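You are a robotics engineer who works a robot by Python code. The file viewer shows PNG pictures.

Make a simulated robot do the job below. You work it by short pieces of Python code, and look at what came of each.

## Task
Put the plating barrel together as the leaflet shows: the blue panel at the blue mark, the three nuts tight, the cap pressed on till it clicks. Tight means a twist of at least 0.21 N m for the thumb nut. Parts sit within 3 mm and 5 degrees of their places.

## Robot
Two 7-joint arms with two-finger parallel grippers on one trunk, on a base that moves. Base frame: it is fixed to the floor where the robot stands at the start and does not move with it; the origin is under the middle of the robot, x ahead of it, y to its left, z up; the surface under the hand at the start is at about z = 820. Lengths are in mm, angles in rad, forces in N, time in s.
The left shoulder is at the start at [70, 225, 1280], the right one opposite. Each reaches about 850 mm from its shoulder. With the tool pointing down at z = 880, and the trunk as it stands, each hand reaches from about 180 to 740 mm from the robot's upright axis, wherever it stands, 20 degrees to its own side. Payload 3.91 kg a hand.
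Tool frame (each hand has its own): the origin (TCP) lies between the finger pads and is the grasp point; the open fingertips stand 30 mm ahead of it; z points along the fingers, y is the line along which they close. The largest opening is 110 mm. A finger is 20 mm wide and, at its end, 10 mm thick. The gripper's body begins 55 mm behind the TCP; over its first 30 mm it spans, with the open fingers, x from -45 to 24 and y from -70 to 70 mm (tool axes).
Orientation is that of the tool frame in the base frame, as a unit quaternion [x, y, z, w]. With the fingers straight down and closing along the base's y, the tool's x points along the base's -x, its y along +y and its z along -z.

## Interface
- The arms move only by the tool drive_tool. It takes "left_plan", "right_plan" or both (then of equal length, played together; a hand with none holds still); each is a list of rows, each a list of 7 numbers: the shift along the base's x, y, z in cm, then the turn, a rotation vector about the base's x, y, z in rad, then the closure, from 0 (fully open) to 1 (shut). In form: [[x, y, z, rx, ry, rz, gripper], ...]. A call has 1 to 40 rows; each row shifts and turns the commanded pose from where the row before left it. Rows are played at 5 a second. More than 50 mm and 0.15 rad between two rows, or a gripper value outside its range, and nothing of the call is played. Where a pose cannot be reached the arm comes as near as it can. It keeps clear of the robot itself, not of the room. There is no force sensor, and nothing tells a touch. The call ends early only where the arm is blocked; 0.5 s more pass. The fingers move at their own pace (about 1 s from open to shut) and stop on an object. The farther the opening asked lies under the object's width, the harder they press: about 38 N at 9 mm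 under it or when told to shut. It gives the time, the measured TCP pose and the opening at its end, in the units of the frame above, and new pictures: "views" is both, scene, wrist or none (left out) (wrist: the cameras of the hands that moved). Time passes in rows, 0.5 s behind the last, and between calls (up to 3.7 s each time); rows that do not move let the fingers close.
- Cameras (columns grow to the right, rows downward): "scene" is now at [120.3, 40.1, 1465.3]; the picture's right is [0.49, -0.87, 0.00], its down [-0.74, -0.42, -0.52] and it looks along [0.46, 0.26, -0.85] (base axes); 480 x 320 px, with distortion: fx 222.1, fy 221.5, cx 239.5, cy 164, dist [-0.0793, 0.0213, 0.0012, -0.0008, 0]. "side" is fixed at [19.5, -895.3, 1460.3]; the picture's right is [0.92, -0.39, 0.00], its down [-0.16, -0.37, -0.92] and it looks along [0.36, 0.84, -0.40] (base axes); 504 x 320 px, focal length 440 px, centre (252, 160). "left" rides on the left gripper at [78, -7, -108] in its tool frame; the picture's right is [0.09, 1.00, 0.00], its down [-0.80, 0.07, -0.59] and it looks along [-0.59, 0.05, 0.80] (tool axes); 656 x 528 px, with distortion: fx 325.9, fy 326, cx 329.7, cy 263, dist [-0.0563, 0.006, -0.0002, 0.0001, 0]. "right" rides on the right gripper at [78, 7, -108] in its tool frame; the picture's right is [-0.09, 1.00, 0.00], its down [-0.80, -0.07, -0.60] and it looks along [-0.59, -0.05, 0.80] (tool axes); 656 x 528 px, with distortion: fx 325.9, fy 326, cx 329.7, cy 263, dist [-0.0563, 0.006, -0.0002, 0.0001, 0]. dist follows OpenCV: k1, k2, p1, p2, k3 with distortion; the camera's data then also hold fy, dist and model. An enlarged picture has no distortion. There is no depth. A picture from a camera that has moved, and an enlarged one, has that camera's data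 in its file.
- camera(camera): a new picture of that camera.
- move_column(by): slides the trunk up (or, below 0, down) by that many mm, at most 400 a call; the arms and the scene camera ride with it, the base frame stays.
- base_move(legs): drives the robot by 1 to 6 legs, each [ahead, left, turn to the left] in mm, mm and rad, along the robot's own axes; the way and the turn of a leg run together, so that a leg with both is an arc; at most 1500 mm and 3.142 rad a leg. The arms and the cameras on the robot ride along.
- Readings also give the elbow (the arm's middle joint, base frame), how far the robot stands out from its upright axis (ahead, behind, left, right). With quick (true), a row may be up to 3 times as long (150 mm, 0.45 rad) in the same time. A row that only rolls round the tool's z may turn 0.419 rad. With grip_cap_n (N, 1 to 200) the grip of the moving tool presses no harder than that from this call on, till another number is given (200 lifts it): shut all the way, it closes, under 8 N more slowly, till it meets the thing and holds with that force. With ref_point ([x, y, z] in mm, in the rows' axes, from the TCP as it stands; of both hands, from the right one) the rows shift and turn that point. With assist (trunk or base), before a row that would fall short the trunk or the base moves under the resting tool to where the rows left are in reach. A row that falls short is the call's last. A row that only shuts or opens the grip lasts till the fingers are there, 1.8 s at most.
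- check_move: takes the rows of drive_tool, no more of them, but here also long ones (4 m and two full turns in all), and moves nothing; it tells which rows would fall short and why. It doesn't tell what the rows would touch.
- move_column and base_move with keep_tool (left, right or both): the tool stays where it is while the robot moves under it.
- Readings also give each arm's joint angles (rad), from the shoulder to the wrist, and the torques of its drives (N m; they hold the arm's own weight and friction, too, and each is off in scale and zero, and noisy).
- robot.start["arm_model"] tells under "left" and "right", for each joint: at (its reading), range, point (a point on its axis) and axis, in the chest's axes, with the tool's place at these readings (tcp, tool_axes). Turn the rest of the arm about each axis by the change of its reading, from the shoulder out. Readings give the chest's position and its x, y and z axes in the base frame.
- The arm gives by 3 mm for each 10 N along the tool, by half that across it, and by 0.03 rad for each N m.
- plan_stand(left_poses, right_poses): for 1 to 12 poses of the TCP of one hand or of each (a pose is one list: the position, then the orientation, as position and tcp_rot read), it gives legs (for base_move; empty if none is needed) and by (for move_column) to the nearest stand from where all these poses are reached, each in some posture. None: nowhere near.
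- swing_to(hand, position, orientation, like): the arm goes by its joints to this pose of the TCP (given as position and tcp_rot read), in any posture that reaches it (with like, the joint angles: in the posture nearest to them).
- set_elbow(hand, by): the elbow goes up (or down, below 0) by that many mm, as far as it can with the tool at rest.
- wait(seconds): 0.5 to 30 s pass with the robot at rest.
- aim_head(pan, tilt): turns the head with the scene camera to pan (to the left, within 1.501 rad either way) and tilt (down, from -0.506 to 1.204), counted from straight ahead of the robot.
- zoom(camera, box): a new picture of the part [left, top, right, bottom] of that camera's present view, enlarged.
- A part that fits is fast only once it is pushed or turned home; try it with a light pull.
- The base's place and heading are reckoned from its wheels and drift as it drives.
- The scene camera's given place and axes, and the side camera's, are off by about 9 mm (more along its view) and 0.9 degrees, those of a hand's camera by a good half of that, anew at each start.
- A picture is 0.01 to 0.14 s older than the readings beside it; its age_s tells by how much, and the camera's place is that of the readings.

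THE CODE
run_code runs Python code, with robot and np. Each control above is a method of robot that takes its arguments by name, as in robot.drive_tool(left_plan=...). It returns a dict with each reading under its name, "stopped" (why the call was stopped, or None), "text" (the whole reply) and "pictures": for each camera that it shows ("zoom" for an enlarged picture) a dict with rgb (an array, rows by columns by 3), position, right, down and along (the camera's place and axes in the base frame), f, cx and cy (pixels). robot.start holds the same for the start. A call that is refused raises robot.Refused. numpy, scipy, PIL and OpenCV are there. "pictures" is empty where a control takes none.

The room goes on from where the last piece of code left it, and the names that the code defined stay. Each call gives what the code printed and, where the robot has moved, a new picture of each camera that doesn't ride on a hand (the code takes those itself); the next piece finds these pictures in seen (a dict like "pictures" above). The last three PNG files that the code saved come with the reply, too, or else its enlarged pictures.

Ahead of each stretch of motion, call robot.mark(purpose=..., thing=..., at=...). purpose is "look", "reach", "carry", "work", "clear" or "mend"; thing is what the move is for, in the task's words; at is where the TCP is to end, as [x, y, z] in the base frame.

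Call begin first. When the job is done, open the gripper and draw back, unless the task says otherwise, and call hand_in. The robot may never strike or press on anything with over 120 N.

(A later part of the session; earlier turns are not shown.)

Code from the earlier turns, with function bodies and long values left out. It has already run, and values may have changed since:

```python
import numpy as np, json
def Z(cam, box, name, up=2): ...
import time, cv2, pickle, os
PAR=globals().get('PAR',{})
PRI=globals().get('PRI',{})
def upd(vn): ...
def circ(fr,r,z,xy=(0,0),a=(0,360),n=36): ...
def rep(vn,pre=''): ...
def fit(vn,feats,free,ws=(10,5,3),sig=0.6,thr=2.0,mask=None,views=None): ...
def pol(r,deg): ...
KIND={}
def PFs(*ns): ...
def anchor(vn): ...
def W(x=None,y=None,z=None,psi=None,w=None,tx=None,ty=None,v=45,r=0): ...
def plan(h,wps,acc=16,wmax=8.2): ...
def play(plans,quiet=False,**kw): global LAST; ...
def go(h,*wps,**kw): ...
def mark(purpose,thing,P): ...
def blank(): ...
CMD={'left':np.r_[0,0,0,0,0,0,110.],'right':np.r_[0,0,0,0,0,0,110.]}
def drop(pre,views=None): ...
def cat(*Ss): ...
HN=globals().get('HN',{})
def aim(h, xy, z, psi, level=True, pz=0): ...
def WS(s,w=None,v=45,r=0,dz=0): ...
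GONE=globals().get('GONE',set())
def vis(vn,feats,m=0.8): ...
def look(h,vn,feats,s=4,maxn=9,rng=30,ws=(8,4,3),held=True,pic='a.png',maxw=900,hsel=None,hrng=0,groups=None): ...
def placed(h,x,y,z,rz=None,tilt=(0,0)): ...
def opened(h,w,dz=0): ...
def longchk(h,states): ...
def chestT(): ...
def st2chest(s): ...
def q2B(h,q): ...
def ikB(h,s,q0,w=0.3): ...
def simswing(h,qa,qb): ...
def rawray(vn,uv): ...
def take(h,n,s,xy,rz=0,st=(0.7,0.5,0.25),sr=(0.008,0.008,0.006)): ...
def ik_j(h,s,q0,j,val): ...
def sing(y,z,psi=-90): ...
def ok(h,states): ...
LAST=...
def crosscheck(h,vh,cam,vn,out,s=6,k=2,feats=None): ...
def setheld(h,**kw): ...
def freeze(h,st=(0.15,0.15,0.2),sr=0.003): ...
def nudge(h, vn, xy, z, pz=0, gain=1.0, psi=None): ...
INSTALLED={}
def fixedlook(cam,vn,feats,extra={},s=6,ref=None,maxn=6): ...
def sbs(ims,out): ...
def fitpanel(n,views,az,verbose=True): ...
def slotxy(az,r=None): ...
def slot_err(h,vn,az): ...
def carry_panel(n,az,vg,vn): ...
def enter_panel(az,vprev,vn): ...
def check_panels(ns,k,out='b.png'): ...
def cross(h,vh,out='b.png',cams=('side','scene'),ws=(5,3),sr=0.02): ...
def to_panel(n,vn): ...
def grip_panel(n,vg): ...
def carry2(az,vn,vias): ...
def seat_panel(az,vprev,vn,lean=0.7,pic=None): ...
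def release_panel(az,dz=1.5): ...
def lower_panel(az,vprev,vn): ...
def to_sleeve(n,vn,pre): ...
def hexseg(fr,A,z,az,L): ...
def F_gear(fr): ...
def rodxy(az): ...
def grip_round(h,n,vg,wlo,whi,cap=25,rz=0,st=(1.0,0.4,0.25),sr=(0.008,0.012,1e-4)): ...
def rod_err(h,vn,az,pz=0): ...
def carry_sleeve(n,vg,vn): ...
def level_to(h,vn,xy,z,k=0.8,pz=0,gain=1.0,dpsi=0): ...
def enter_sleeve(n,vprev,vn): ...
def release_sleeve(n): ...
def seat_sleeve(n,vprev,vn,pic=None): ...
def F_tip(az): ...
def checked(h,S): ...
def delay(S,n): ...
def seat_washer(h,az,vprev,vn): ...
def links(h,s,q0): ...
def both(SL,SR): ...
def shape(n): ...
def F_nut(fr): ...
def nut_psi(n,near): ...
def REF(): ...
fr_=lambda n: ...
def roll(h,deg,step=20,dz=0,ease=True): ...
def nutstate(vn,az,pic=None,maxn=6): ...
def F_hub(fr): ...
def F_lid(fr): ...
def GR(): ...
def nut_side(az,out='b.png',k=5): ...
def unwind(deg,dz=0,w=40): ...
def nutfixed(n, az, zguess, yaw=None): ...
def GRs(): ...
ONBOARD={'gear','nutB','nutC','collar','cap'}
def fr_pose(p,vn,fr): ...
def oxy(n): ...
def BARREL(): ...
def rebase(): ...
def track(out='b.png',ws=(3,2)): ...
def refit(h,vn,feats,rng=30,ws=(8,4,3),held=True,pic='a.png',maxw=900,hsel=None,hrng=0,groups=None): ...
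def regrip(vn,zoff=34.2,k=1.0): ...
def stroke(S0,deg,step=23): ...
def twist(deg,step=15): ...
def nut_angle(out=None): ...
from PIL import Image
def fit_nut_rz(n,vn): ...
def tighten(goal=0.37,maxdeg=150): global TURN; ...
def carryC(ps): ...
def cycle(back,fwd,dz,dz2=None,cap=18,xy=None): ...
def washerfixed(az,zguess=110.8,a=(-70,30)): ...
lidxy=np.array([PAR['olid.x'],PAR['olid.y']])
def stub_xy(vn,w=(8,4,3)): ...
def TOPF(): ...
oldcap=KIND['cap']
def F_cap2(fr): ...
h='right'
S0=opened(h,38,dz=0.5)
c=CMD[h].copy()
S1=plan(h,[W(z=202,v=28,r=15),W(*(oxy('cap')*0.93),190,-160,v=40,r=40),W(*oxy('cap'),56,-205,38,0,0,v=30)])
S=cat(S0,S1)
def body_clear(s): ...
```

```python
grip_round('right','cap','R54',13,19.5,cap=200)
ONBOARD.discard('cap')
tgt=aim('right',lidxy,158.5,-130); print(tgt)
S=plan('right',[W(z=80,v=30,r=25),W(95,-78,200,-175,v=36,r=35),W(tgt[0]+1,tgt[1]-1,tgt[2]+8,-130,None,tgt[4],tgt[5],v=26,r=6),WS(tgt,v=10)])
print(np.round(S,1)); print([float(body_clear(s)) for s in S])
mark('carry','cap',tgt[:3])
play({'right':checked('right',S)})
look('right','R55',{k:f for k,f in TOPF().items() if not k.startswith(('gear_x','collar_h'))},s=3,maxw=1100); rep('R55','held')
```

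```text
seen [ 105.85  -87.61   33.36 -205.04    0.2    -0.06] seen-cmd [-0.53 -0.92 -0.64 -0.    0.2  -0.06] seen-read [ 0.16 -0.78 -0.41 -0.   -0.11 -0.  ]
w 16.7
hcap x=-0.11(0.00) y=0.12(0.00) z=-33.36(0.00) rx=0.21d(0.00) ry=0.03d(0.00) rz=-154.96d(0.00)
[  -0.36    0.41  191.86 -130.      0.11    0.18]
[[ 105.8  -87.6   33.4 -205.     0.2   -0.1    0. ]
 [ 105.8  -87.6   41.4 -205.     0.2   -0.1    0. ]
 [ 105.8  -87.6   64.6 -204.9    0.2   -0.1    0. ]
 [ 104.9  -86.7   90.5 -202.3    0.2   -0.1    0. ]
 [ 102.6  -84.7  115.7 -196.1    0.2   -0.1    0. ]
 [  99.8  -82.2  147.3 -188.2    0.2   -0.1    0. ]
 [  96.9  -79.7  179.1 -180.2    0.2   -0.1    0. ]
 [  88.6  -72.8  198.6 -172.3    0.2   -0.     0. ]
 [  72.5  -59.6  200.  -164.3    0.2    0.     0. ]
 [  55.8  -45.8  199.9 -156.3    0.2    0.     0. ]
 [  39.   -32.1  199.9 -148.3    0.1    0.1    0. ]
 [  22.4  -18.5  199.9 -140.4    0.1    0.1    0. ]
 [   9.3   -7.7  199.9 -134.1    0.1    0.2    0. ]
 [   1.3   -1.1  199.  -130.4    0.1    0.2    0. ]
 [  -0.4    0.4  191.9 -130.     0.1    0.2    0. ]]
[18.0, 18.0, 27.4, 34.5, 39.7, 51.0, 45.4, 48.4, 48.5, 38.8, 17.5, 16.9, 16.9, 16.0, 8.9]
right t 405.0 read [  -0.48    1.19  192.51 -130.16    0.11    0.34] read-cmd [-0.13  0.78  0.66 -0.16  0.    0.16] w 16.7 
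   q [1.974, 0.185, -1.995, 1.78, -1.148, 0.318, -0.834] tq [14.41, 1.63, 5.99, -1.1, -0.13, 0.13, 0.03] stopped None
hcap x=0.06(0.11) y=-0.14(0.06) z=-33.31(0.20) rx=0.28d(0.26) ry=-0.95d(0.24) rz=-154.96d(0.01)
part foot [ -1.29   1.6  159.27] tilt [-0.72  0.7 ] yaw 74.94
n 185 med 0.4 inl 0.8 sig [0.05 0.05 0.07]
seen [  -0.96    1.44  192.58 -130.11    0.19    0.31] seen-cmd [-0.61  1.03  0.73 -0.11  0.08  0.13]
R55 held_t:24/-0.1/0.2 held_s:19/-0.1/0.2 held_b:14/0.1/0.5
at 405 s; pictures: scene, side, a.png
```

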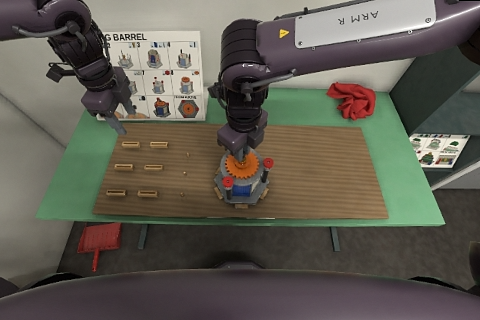

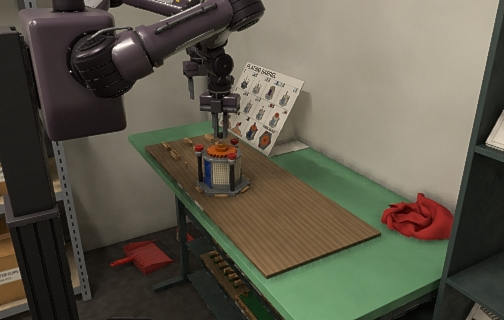

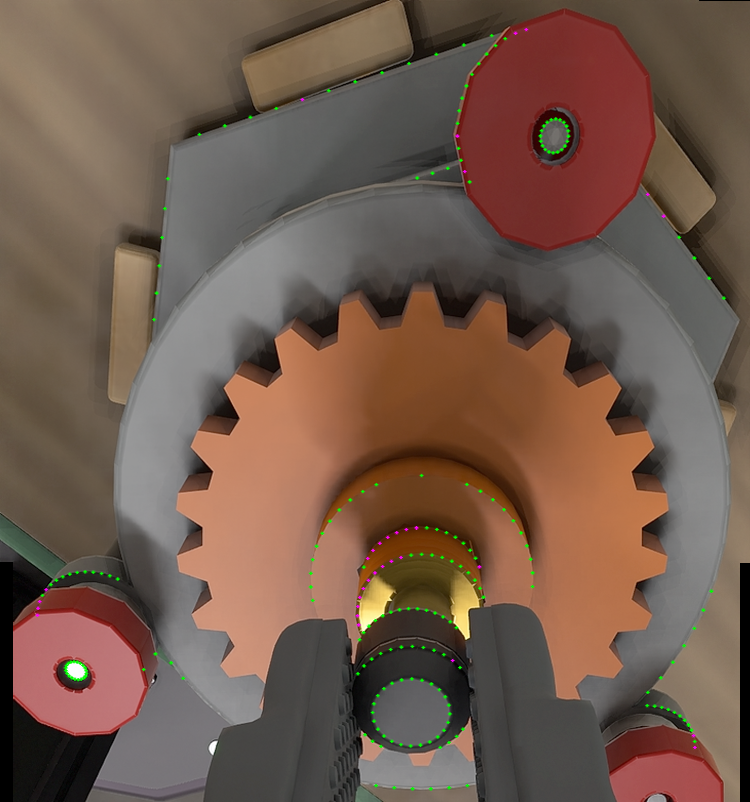

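```python
def CAPF(): return {k:f for k,f in TOPF().items() if not k.startswith(('gear_x','collar_h','lid_st'))}
t=level_to('right','R55',lidxy,150.5,gain=1.15,k=0.4); print(t)
t1=t.copy(); t1[2]=CMD['right'][2]-3.8
go('right',WS(t1,v=3,r=1),WS(t,v=3.5))
look('right','R56',CAPF(),s=3,maxw=1000); Z('side',[205,130,241,154],'b.png')
```

```text
[   0.01   -0.02  183.81 -130.11    0.48    0.03]
right t 406.3 read [   0.05    0.53  182.91 -129.8     0.73   -0.27] read-cmd [ 0.04  0.55 -0.9   0.3   0.25 -0.3 ] w 16.7 
   q [1.958, 0.194, -2.007, 1.789, -1.129, 0.288, -0.843] tq [15.03, 1.94, 6.19, -1.11, -0.13, 0.18, -0.04] stopped None
hcap x=-0.30(0.11) y=-0.02(0.07) z=-33.13(0.20) rx=0.58d(0.28) ry=-0.08d(0.23) rz=-154.96d(0.01)
part foot [  0.13   0.58 150.42] tilt [ 0.25 -0.55] yaw 75.36
n 165 med 0.47 inl 0.81 sig [0.04 0.05 0.07]
seen [  -0.13   -0.07  183.54 -129.68    0.69   -0.15] seen-cmd [-0.14 -0.05 -0.27  0.43  0.21 -0.18]
at 406 s; pictures: scene, side, a.png, b.png
```

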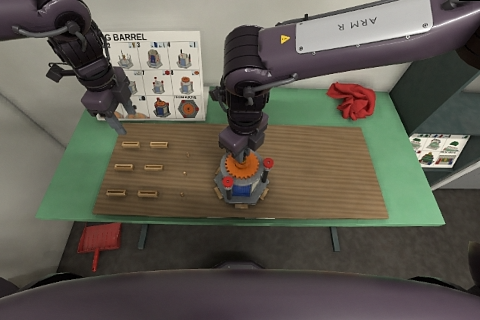

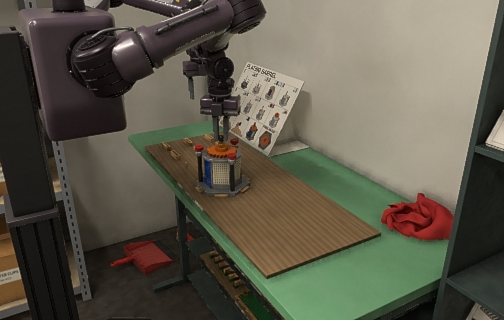

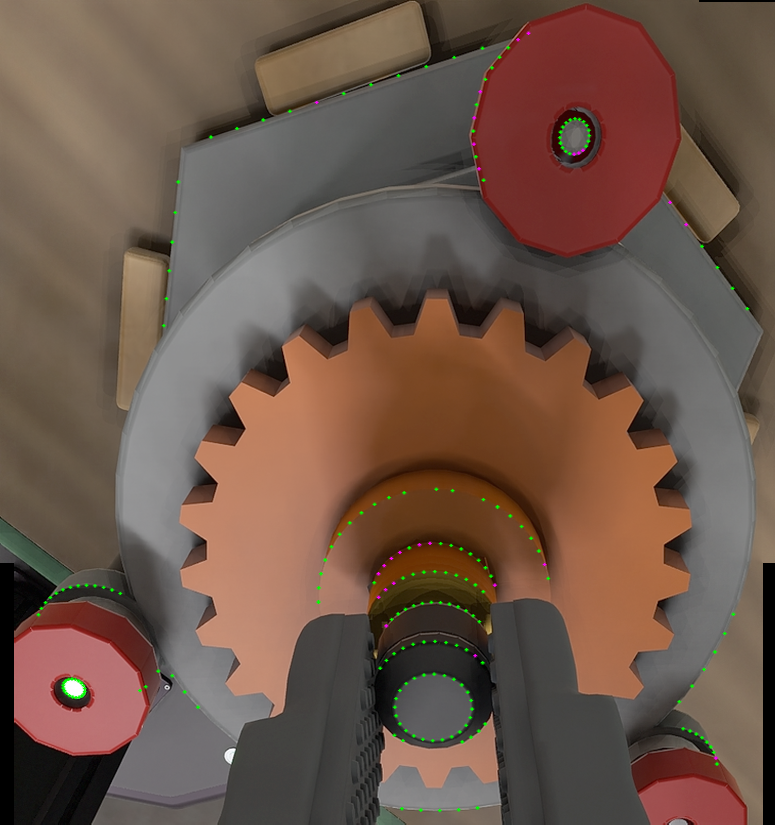

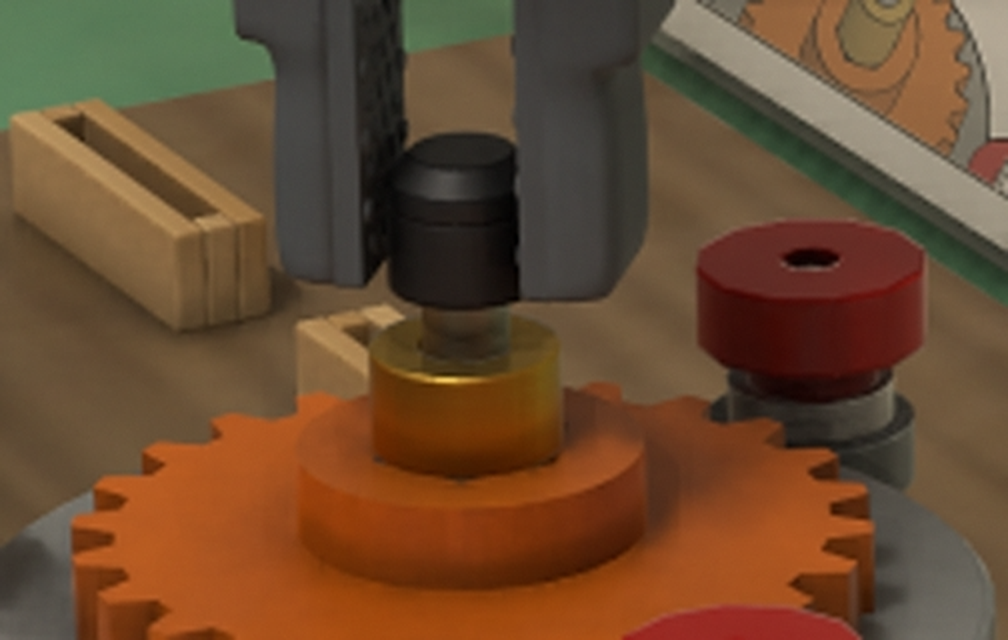

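```python
t=level_to('right','R56',lidxy,137.0,gain=0.6,k=0.3); print(t)
mark('work','cap',[*lidxy,176.3])
go('right',WS(t,v=3))
look('right','R57',CAPF(),s=3,maxw=1000,hrng=12); Z('side',[205,130,241,154],'b.png')
```

```text
[  -0.29   -0.08  170.13 -129.68    0.61    0.01]
right t 407.5 read [  -0.64    0.69  175.41 -129.8     0.73   -0.27] read-cmd [-0.35  0.78  5.29 -0.12  0.12 -0.28] w 16.7 
   q [1.941, 0.187, -2.018, 1.777, -1.122, 0.276, -0.846] tq [9.79, -0.03, 3.23, -0.57, 0.7, -0.39, -0.06] stopped None
hcap x=-0.30(0.11) y=-0.06(0.06) z=-33.12(0.20) rx=0.50d(0.26) ry=-0.10d(0.23) rz=-154.96d(0.01)
part foot [ -0.25   0.39 143.3 ] tilt [ 0.3  -0.52] yaw 75.35
n 158 med 0.49 inl 0.78 sig [0.05 0.04 0.07]
seen [  -0.52   -0.28  176.41 -129.69    0.69   -0.21] seen-cmd [-0.22 -0.2   6.29 -0.01  0.08 -0.22]
at 408 s; pictures: scene, side, a.png, b.png
```

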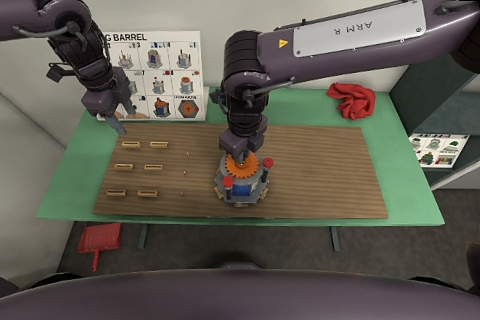

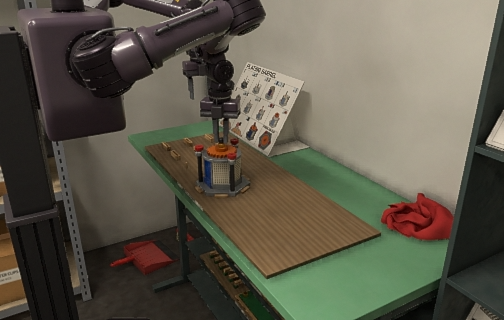

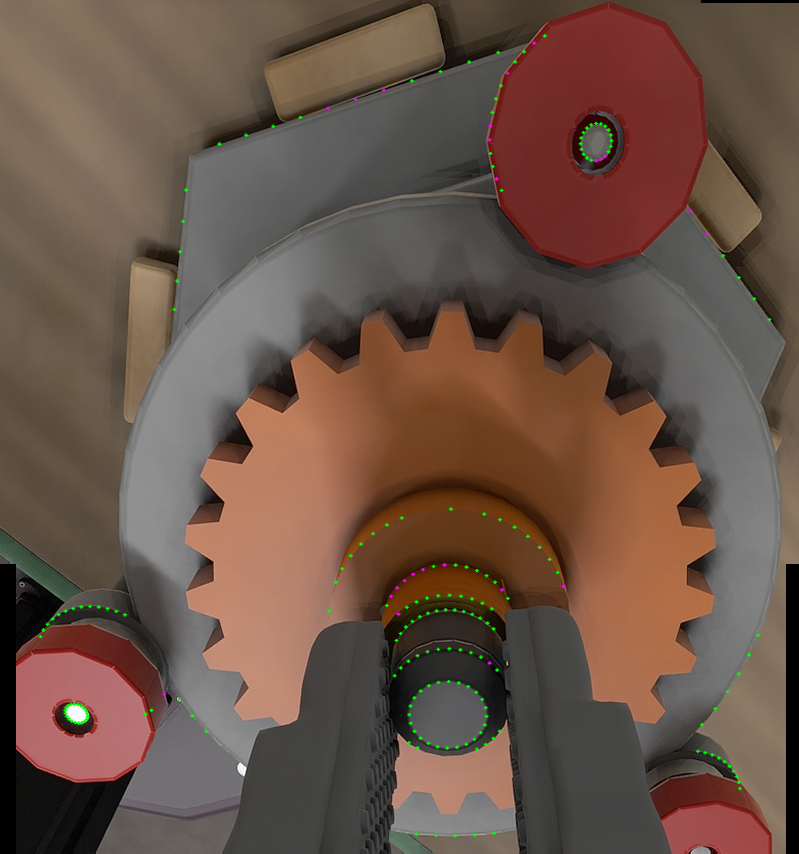

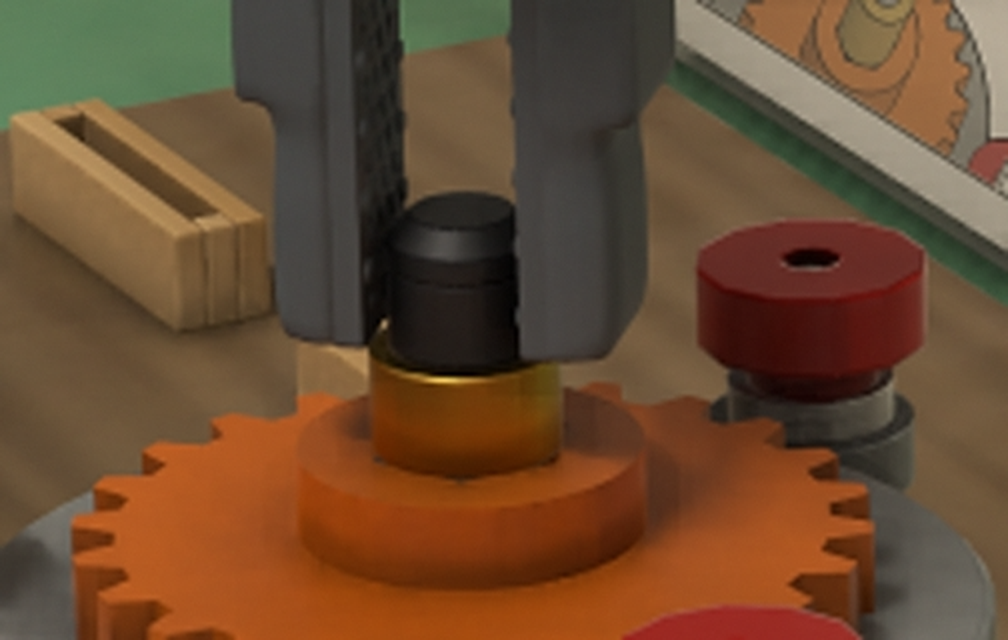

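```python
s=CMD['right'].copy(); s[2]-=6.0
go('right',WS(s,v=3))
look('right','R58',CAPF(),s=3,maxw=1000,hrng=12,pic=None); Z('side',[205,130,241,154],'b.png')
```

```text
right t 408.5 read [  -1.11    0.03  173.71 -129.8     0.67   -0.42] read-cmd [-0.81  0.12  9.59 -0.12  0.06 -0.43] w 16.6 
   q [1.936, 0.183, -2.019, 1.772, -1.119, 0.269, -0.848] tq [7.48, -0.41, 1.84, -0.26, 0.87, -0.4, -0.04] stopped None
hcap x=1.28(0.22) y=-0.13(0.12) z=-32.99(0.23) rx=0.36d(0.41) ry=-0.90d(0.54) rz=-154.96d(0.01)
part foot [ -0.97  -0.38 141.39] tilt [-0.16 -0.05] yaw 75.21
n 157 med 0.45 inl 0.81 sig [0.04 0.05 0.09]
seen [  -0.25    0.07  174.39 -129.83    0.76   -0.35] seen-cmd [ 0.05  0.16 10.26 -0.15  0.15 -0.36]
at 408 s; pictures: scene, side, z.png, b.png
```

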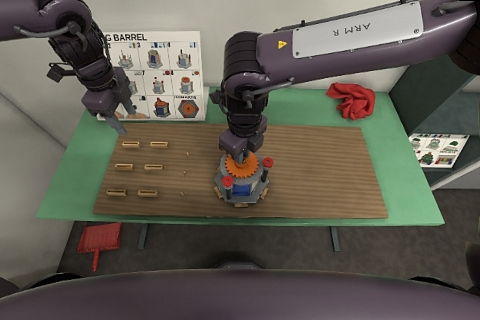

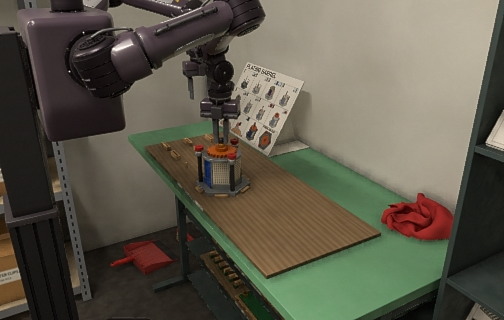

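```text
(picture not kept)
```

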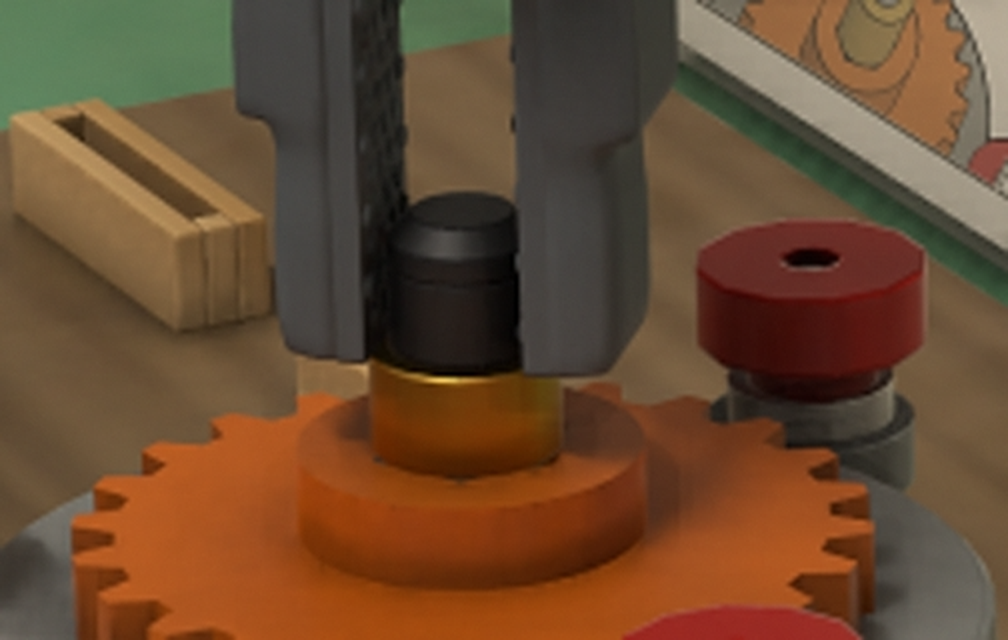

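```python
def sidez(): return robot.zoom(camera='side',box=[205,130,241,154])['pictures']['zoom']['rgb'].astype(float)
A0=sidez()
s=CMD['right'].copy(); s[2]=174.3+2.4
go('right',WS(s,v=5))
A1=sidez()
look('right','R59',CAPF(),s=3,maxw=1000,held=False,pic=None); Z('side',[205,130,241,154],'b.png')
def shift(A,B,box):
    a=cv2.cvtColor(A[box[1]:box[3],box[0]:box[2]].astype(np.float32),cv2.COLOR_RGB2GRAY); b=cv2.cvtColor(B[box[1]:box[3],box[0]:box[2]].astype(np.float32),cv2.COLOR_RGB2GRAY)
    M=np.eye(2,3,dtype=np.float32); cv2.findTransformECC(a,b,M,cv2.MOTION_TRANSLATION); return np.round(M[:,2]/4.2,2)
print(A0.shape)
for nm,bx in dict(cap=(205,85,255,150),fingerR=(262,20,335,200),gear=(30,230,300,310),nut=(340,100,470,200)).items():
    try: print(nm,shift(A0,A1,bx))
    except Exception as e: print(nm,'fail')
```

```text
right t 409.5 read [  -0.51    0.98  177.51 -129.8     0.73   -0.27] read-cmd [-0.22  1.07  0.81 -0.12  0.12 -0.28] w 16.5 
   q [1.944, 0.19, -2.011, 1.784, -1.126, 0.276, -0.845] tq [14.66, 2.0, 5.92, -0.93, -0.04, 0.08, -0.07] stopped None
n 162 med 0.51 inl 0.78 sig [0.04 0.04 0.07]
seen [   0.29    0.39  177.32 -129.67    0.69   -0.16] seen-cmd [ 0.59  0.48  0.62  0.01  0.08 -0.17]
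(320, 504, 3)
cap fail
fingerR [ 0.03 -3.14]
gear [ 0.03 -0.03]
nut [-0.01 -0.02]
at 409 s; pictures: scene, side, z.png, b.png
```

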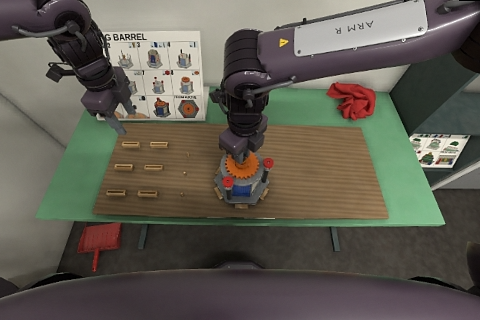

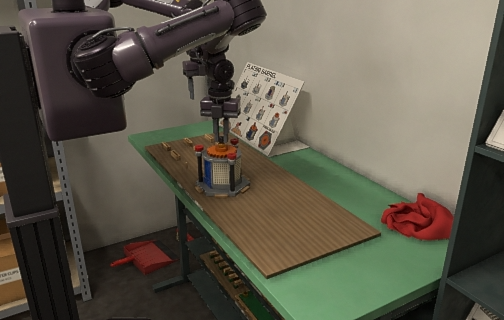

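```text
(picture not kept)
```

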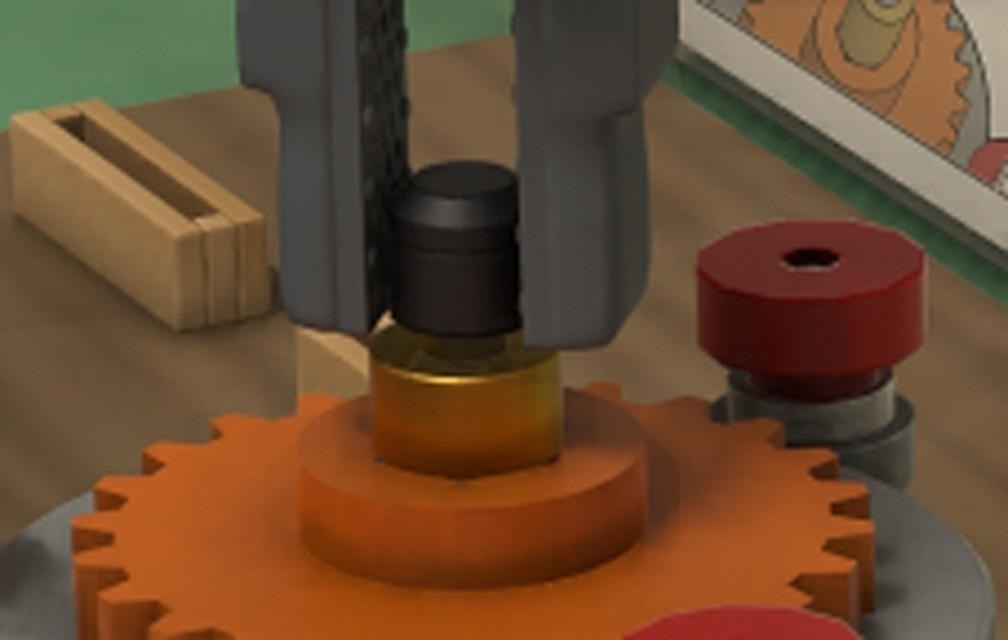

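```python
n=HN['right']; PAR[n+'.z']=-30.4; PRI[n+'.z']=(-30.4,0.4); PAR[n+'.x']=-0.2; PRI[n+'.x']=(-0.2,0.5); drop('held')
anchor('R59')
s=CMD['right'].copy(); s[2]+=10.5
mark('mend','cap',s[:3])
go('right',WS(s,v=6))
look('right','R60',CAPF(),s=3,maxw=1000); Z('side',[205,126,241,150],'b.png')
```

```text
seen [   0.29    0.39  177.32 -129.67    0.69   -0.16] seen-cmd [ 0.59  0.48  0.62  0.01  0.08 -0.17] seen-read [ 0.8  -0.59 -0.2   0.13 -0.04  0.11]
right t 410.3 read [   0.74   -0.74  186.11 -129.8     0.79   -0.12] read-cmd [ 0.45 -1.13 -1.7  -0.13  0.1   0.04] w 16.5 
   q [1.963, 0.197, -1.998, 1.787, -1.14, 0.295, -0.846] tq [14.31, 1.84, 5.99, -0.82, -0.12, 0.17, 0.0] stopped None
hcap x=0.37(0.14) y=-0.06(0.07) z=-30.45(0.24) rx=0.36d(0.27) ry=-1.34d(0.26) rz=-154.96d(0.01)
part foot [  0.47  -0.18 156.69] tilt [-0.57  0.44] yaw 75.34
n 170 med 0.5 inl 0.79 sig [0.05 0.05 0.07]
seen [   0.67   -0.3   187.14 -129.7     0.69   -0.14] seen-cmd [ 0.38 -0.7  -0.68 -0.03  0.    0.02]
at 410 s; pictures: scene, side, a.png, b.png
```

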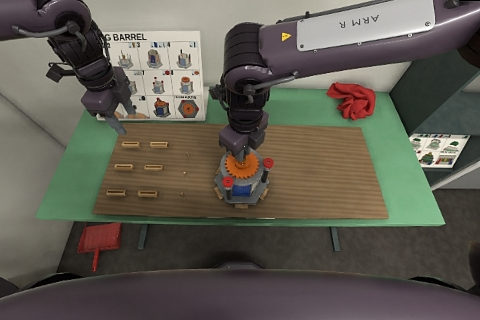

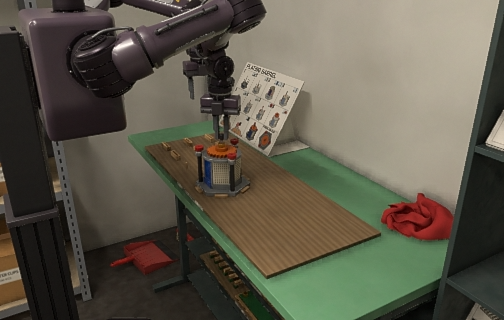

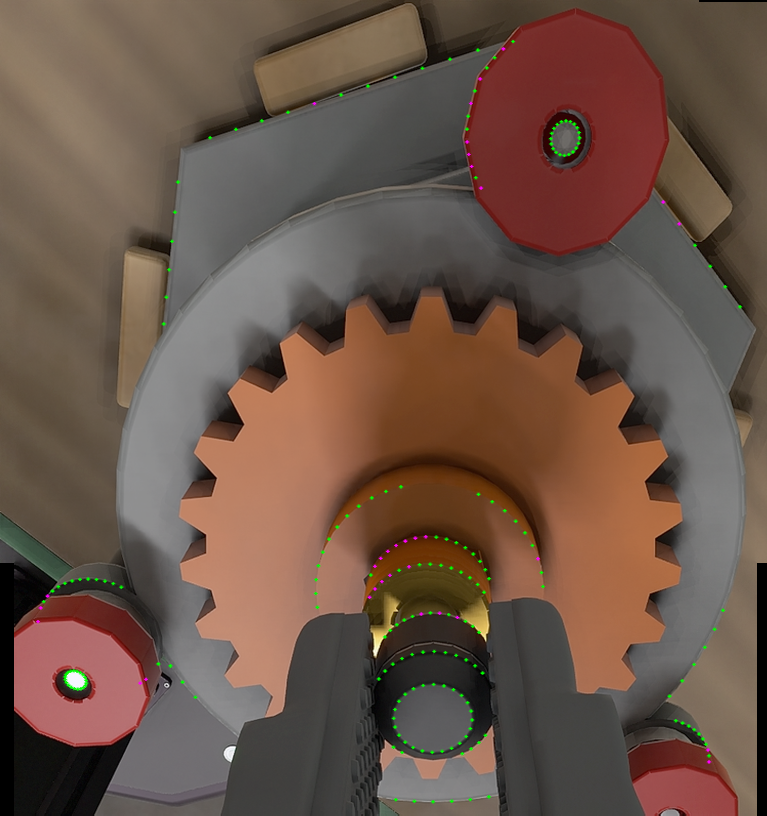

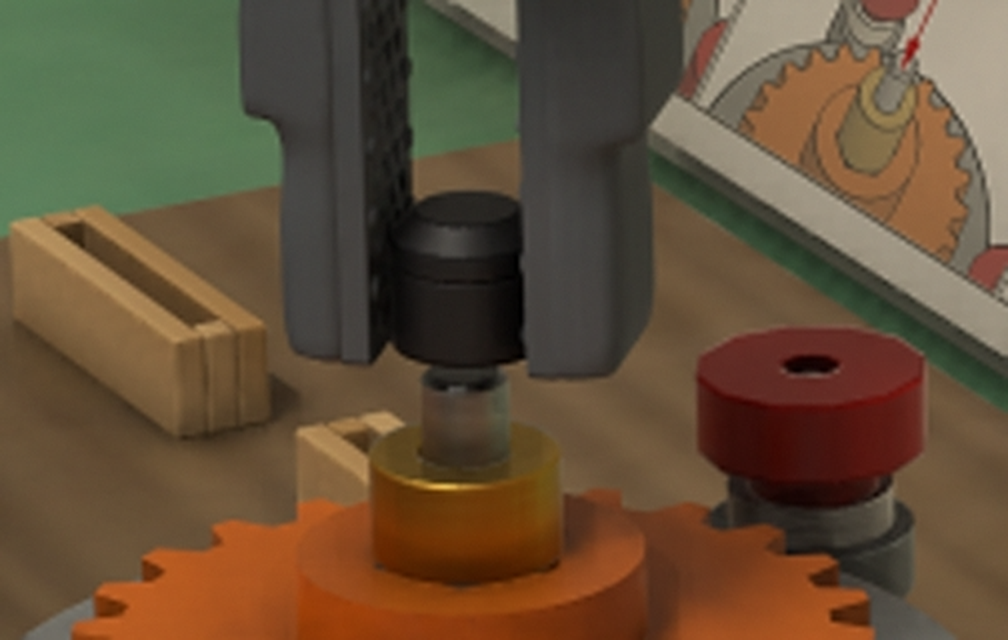

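```python
t=level_to('right','R60',lidxy,143.4,gain=1.0,k=0.0); print(t)
t1=t.copy(); t1[2]=CMD['right'][2]-2.5
go('right',WS(t1,v=2.5,r=1),WS(t,v=4))
look('right','R61',CAPF(),s=3,maxw=1000,pic=None); Z('side',[205,130,241,154],'b.png')
```

```text
[  -0.09    0.35  173.85 -129.7     0.69   -0.14]
right t 411.4 read [  -1.12    0.94  174.91 -129.8     0.73   -0.27] read-cmd [-1.03  0.59  1.06 -0.1   0.04 -0.13] w 16.5 
   q [1.937, 0.188, -2.012, 1.78, -1.126, 0.269, -0.845] tq [13.5, 1.35, 5.68, -0.95, 0.18, -0.02, -0.03] stopped None
hcap x=0.06(0.13) y=-0.05(0.06) z=-30.22(0.24) rx=0.33d(0.26) ry=-0.79d(0.22) rz=-154.96d(0.01)
part foot [ -0.48   0.78 144.71] tilt [-0.13  0.09] yaw 75.34
n 160 med 0.44 inl 0.81 sig [0.04 0.04 0.07]
seen [  -0.49    0.44  174.93 -129.7     0.68   -0.16] seen-cmd [-0.4   0.09  1.08  0.   -0.01 -0.02]
at 411 s; pictures: scene, side, z.png, b.png
```

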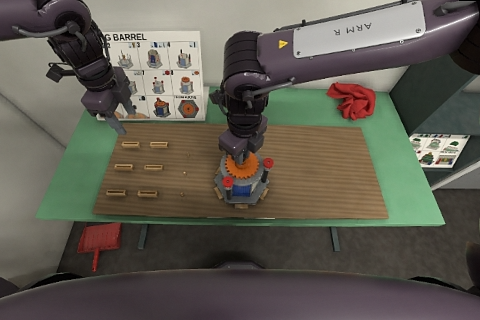

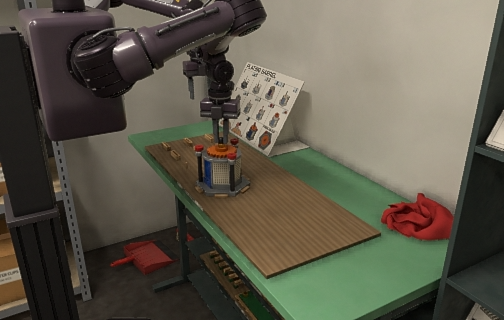

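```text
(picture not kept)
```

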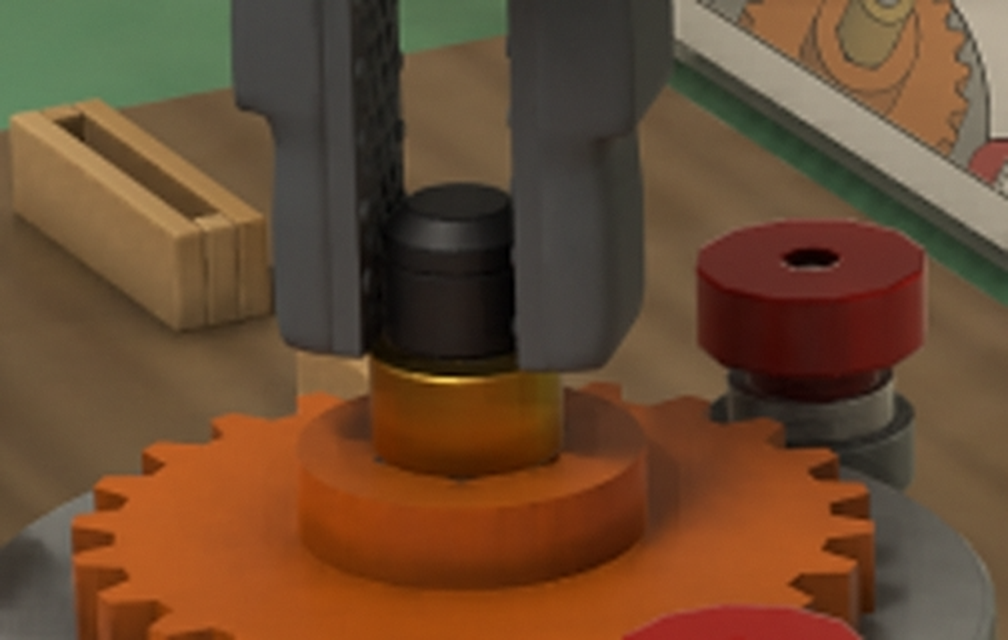

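```python
h='right'; c=CMD[h].copy()
S0=opened(h,28); CMD[h]=S0[-1].copy()
S1=plan(h,[W(lidxy[0],lidxy[1],195.0,None,28,0.1,0.0,v=12)]); CMD[h]=c
S=cat(S0,S1); S=np.vstack([S,S[-1]]); S[-1,6]=0; print(np.round(S,1))
play({h:checked(h,S)})
placed('right',*lidxy,143.3); GONE.add('cap')
Z('side',[205,130,241,154],'b.png')
look('right','R62',CAPF(),s=3,maxw=1000)
```

```text
[[  -0.1    0.4  173.9 -129.7    0.7   -0.1    0. ]
 [  -0.1    0.4  173.9 -129.7    0.7   -0.1   28. ]
 [  -0.1    0.4  179.5 -129.7    0.5   -0.1   28. ]
 [  -0.2    0.4  189.3 -129.7    0.3   -0.    28. ]
 [  -0.3    0.5  195.  -129.7    0.1    0.    28. ]
 [  -0.3    0.5  195.  -129.7    0.1    0.     0. ]]
right t 413.7 read [  -1.43    0.68  196.01 -129.96   -0.02    0.04] read-cmd [-1.13  0.2   1.01 -0.25 -0.12  0.04] w 0.0 
   q [1.976, 0.19, -1.984, 1.785, -1.164, 0.312, -0.841] tq [14.0, 1.52, 6.0, -1.17, -0.09, 0.1, -0.04] stopped None
n 211 med 0.37 inl 0.81 sig [0.05 0.05 0.06]
seen [  -0.57    0.44  195.85 -129.88   -0.04   -0.06] seen-cmd [-0.27 -0.04  0.85 -0.18 -0.14 -0.06]
at 414 s; pictures: scene, side, b.png, a.png
```

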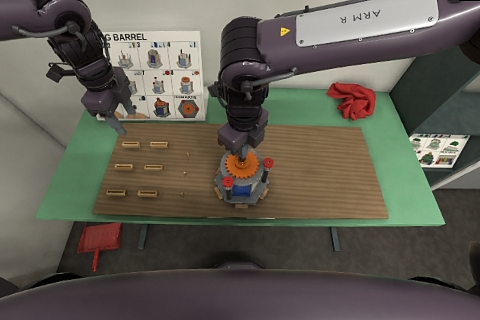

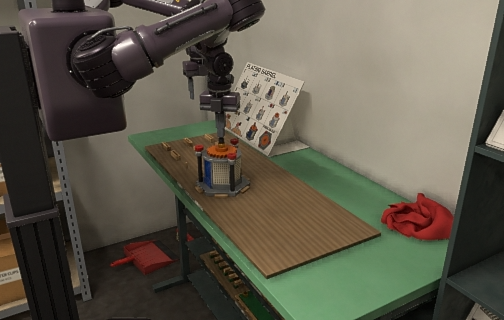

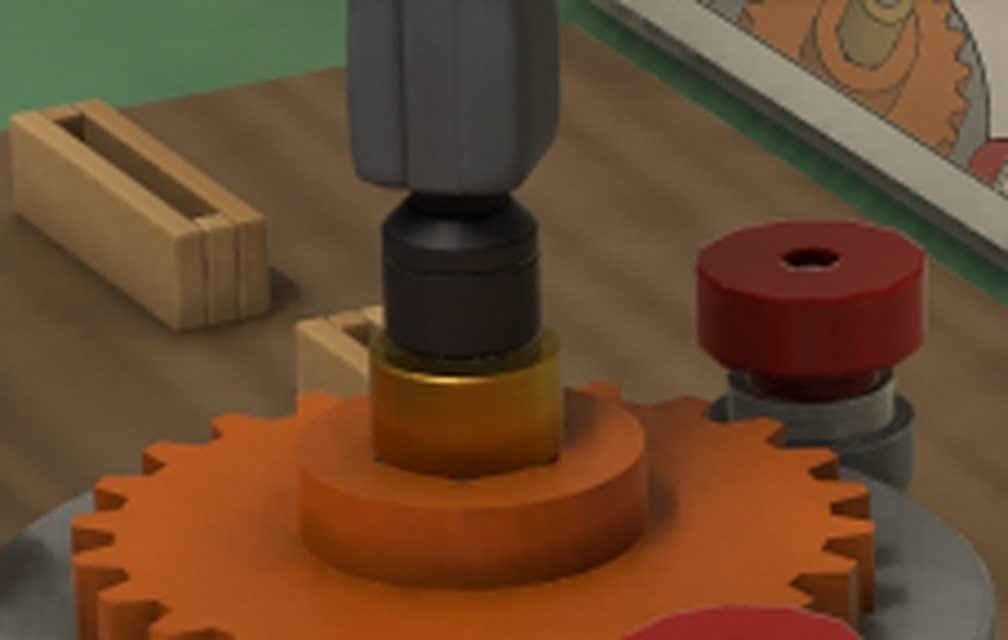

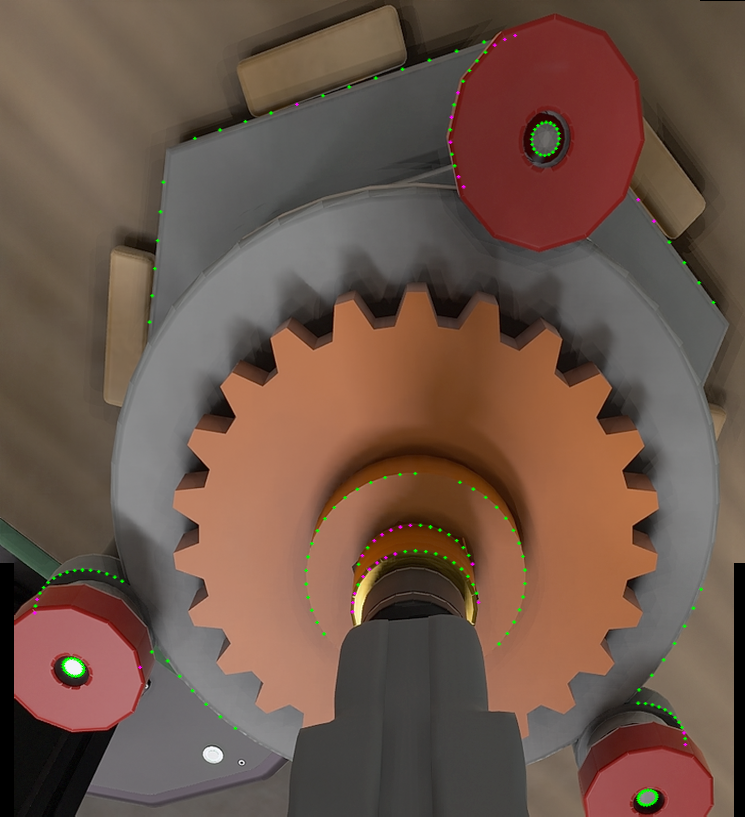

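```python
Arest=sidez()
anchor('R62')
mark('work','cap',[*lidxy,189.4])
go('right',W(lidxy[0],lidxy[1],177.0,None,0,0,0,v=3.2))
Apress=sidez()
look('right','R63',CAPF(),s=3,maxw=1000,pic=None); Z('side',[205,130,241,154],'b.png')
print('cap',shift(Arest,Apress,(195,122,270,170)),'gear',shift(Arest,Apress,(30,230,300,310)))
```

```text
seen [  -0.57    0.44  195.85 -129.88   -0.04   -0.06] seen-cmd [-0.27 -0.04  0.85 -0.18 -0.14 -0.06] seen-read [ 0.86 -0.24 -0.16  0.07 -0.02 -0.1 ]
right t 415.3 read [   0.42    1.2   191.31 -130.06    0.01   -0.32] read-cmd [ 0.72  0.73 14.31 -0.18  0.01 -0.32] w 0.0 
   q [1.96, 0.183, -1.991, 1.766, -1.159, 0.304, -0.85] tq [2.42, -1.82, -0.92, 0.78, 1.3, -0.24, -0.03] stopped None
n 207 med 0.37 inl 0.81 sig [0.06 0.06 0.12]
seen [  -0.27    0.59  191.48 -130.03    0.03   -0.24] seen-cmd [ 0.03  0.11 14.48 -0.15  0.03 -0.24]
cap [ 0.14 -0.2 ] gear [-0.01  0.02]
at 415 s; pictures: scene, side, z.png, b.png
```

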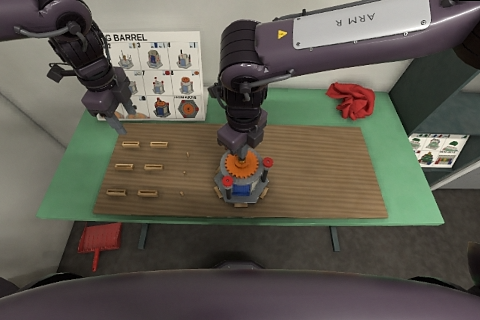

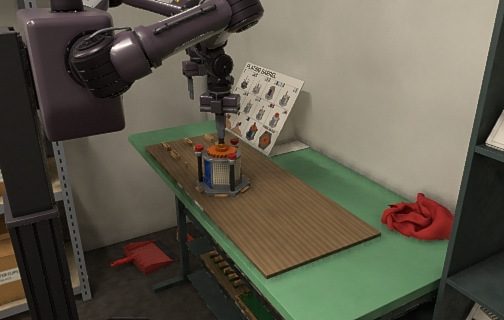

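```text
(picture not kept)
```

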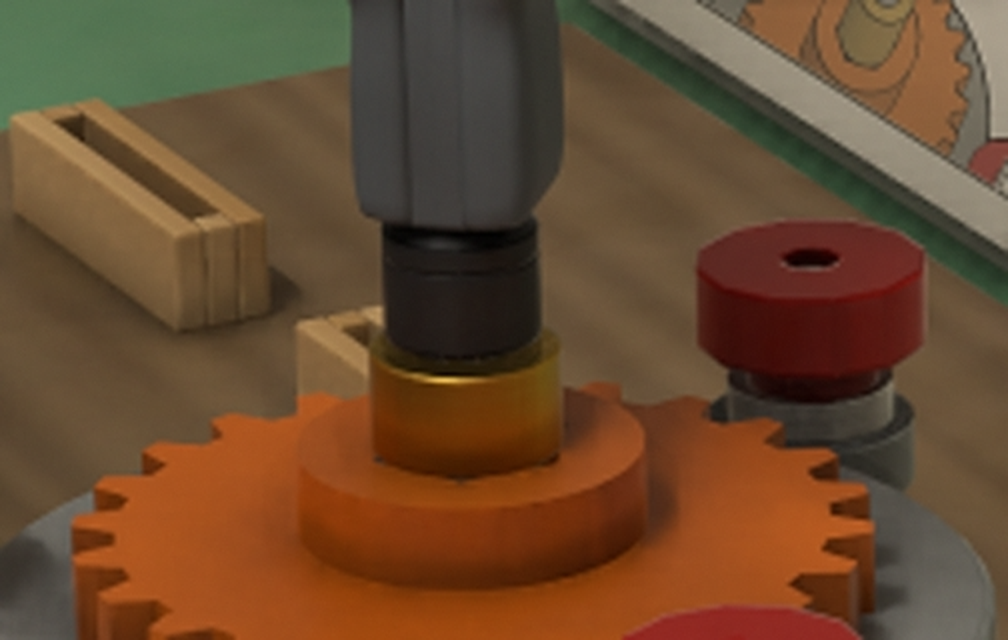

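```python
from scipy.spatial.transform import Rotation as Rot
am=robot.start['arm_model']['right']; print({k:(v if k in('slides',) else np.shape(v)) for k,v in am.items()})
print([k for k in LAST if 'chest' in k], {k:LAST[k] for k in LAST if 'chest' in k})
def jac(q):
    P=np.array(am['point'],float); A=np.array(am['axis'],float); t=np.array(am['tcp'],float); dq=np.array(q)-np.array(am['at'])
    for i in range(7):
        R=Rot.from_rotvec(A[i]*dq[i]).as_matrix()
        for j in range(i+1,7): P[j]=P[i]+R@(P[j]-P[i]); A[j]=R@A[j]
        t=P[i]+R@(t-P[i])
    return np.array([np.cross(A[i],(t-P[i])/1000) for i in range(7)]),t
J,t=jac(LAST['right_joint angles']); print(np.round(J,3),t)
free=np.mean([[14.0,1.52,6.0,-1.17,-0.09,0.1,-0.04],[14.31,1.84,5.99,-0.82,-0.12,0.17,0.0],[15.03,1.94,6.19,-1.11,-0.13,0.18,-0.04],[14.41,1.63,5.99,-1.1,-0.13,0.13,0.03]],0)
for nm,tq in dict(p1=[9.79,-0.03,3.23,-0.57,0.7,-0.39,-0.06],p2=[7.48,-0.41,1.84,-0.26,0.87,-0.4,-0.04],pull=[14.66,2.0,5.92,-0.93,-0.04,0.08,-0.07],set=[13.5,1.35,5.68,-0.95,0.18,-0.02,-0.03],now=LAST['right_joint torques']).items():
    print(nm,np.round(np.linalg.lstsq(J,np.array(tq)-free,rcond=None)[0],1))
def crop(A): return np.array(Image.fromarray(A[80:260,160:310].astype(np.uint8)).resize((450,540),Image.BICUBIC).point(lambda x:int(255*(x/255)**0.55)))
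Image.fromarray(np.hstack([crop(A0),crop(Arest),crop(sidez())])).save('a.png')
```

```text
{'at': (7,), 'range': (7, 2), 'point': (7, 3), 'axis': (7, 3), 'slides': [False, False, False, False, False, False, False], 'tcp': (3,), 'tool_axes': (3, 3)}
['chest position', 'chest axes'] {'chest position': [0.6, 231.2, 1281.6], 'chest axes': [[0.9931, 0.1177, -0.0009], [-0.1177, 0.9931, -0.0004], [0.0008, 0.0005, 1.0]]}
[[ 0.26 -0.    0.36]
 [ 0.21 -0.23  0.09]
 [-0.04  0.37  0.27]
 [-0.37 -0.03 -0.1 ]
 [ 0.    0.26  0.  ]
 [-0.19  0.   -0.  ]
 [ 0.    0.    0.  ]] [ 424.95   -2.85 -256.71]
p1 [  2.6   3.7 -14.9]
p2 [  3.3   4.4 -21.5]
pull [-0.  -0.5  0.5]
set [ 0.6  1.2 -3. ]
now [  3.7   6.6 -35.2]
at 415 s; pictures: a.png
```

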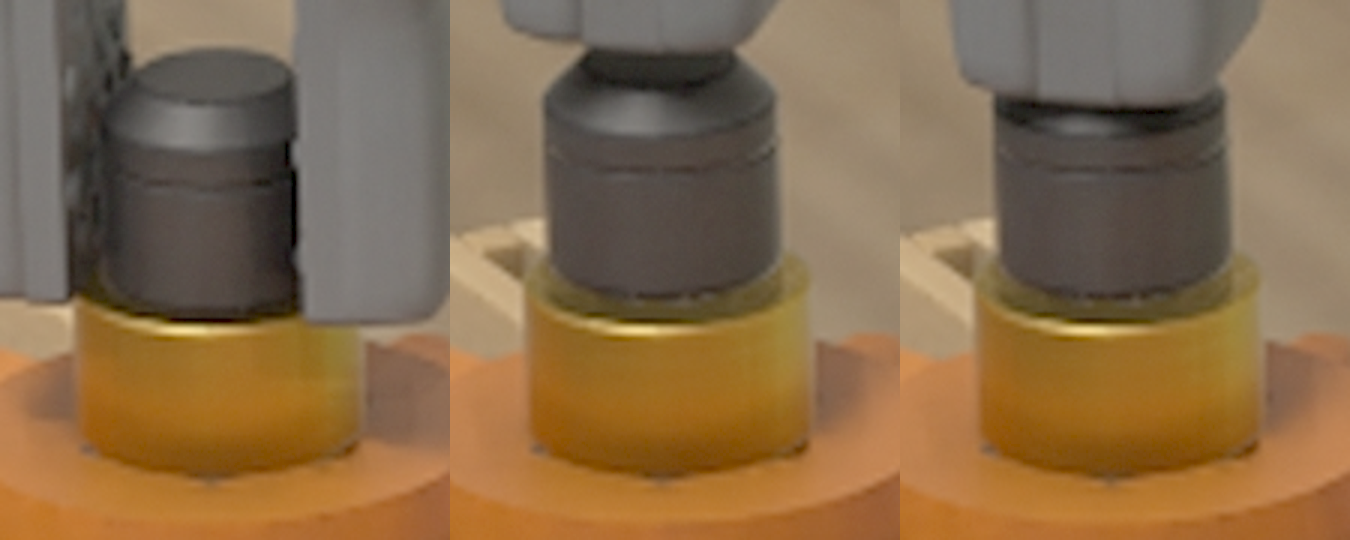

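```python
s=CMD['right'].copy(); s[2]-=7.0
go('right',WS(s,v=1.8))
print(np.round(np.linalg.lstsq(J,np.array(LAST['right_joint torques'])-free,rcond=None)[0],1))
A2=sidez()
Image.fromarray(np.hstack([crop(A0),crop(Apress),crop(A2)])).save('a.png')
```

```text
right t 416.5 read [   0.42    1.2   191.21 -130.06    0.05   -0.43] read-cmd [ 0.72  0.73 21.21 -0.18  0.05 -0.43] w 0.0 
   q [1.957, 0.18, -1.993, 1.759, -1.159, 0.304, -0.853] tq [-2.39, -3.55, -4.21, 1.33, 1.82, -0.67, 0.01] stopped None
[  6.1   9.3 -50.6]
at 417 s; pictures: scene, side, a.png
```

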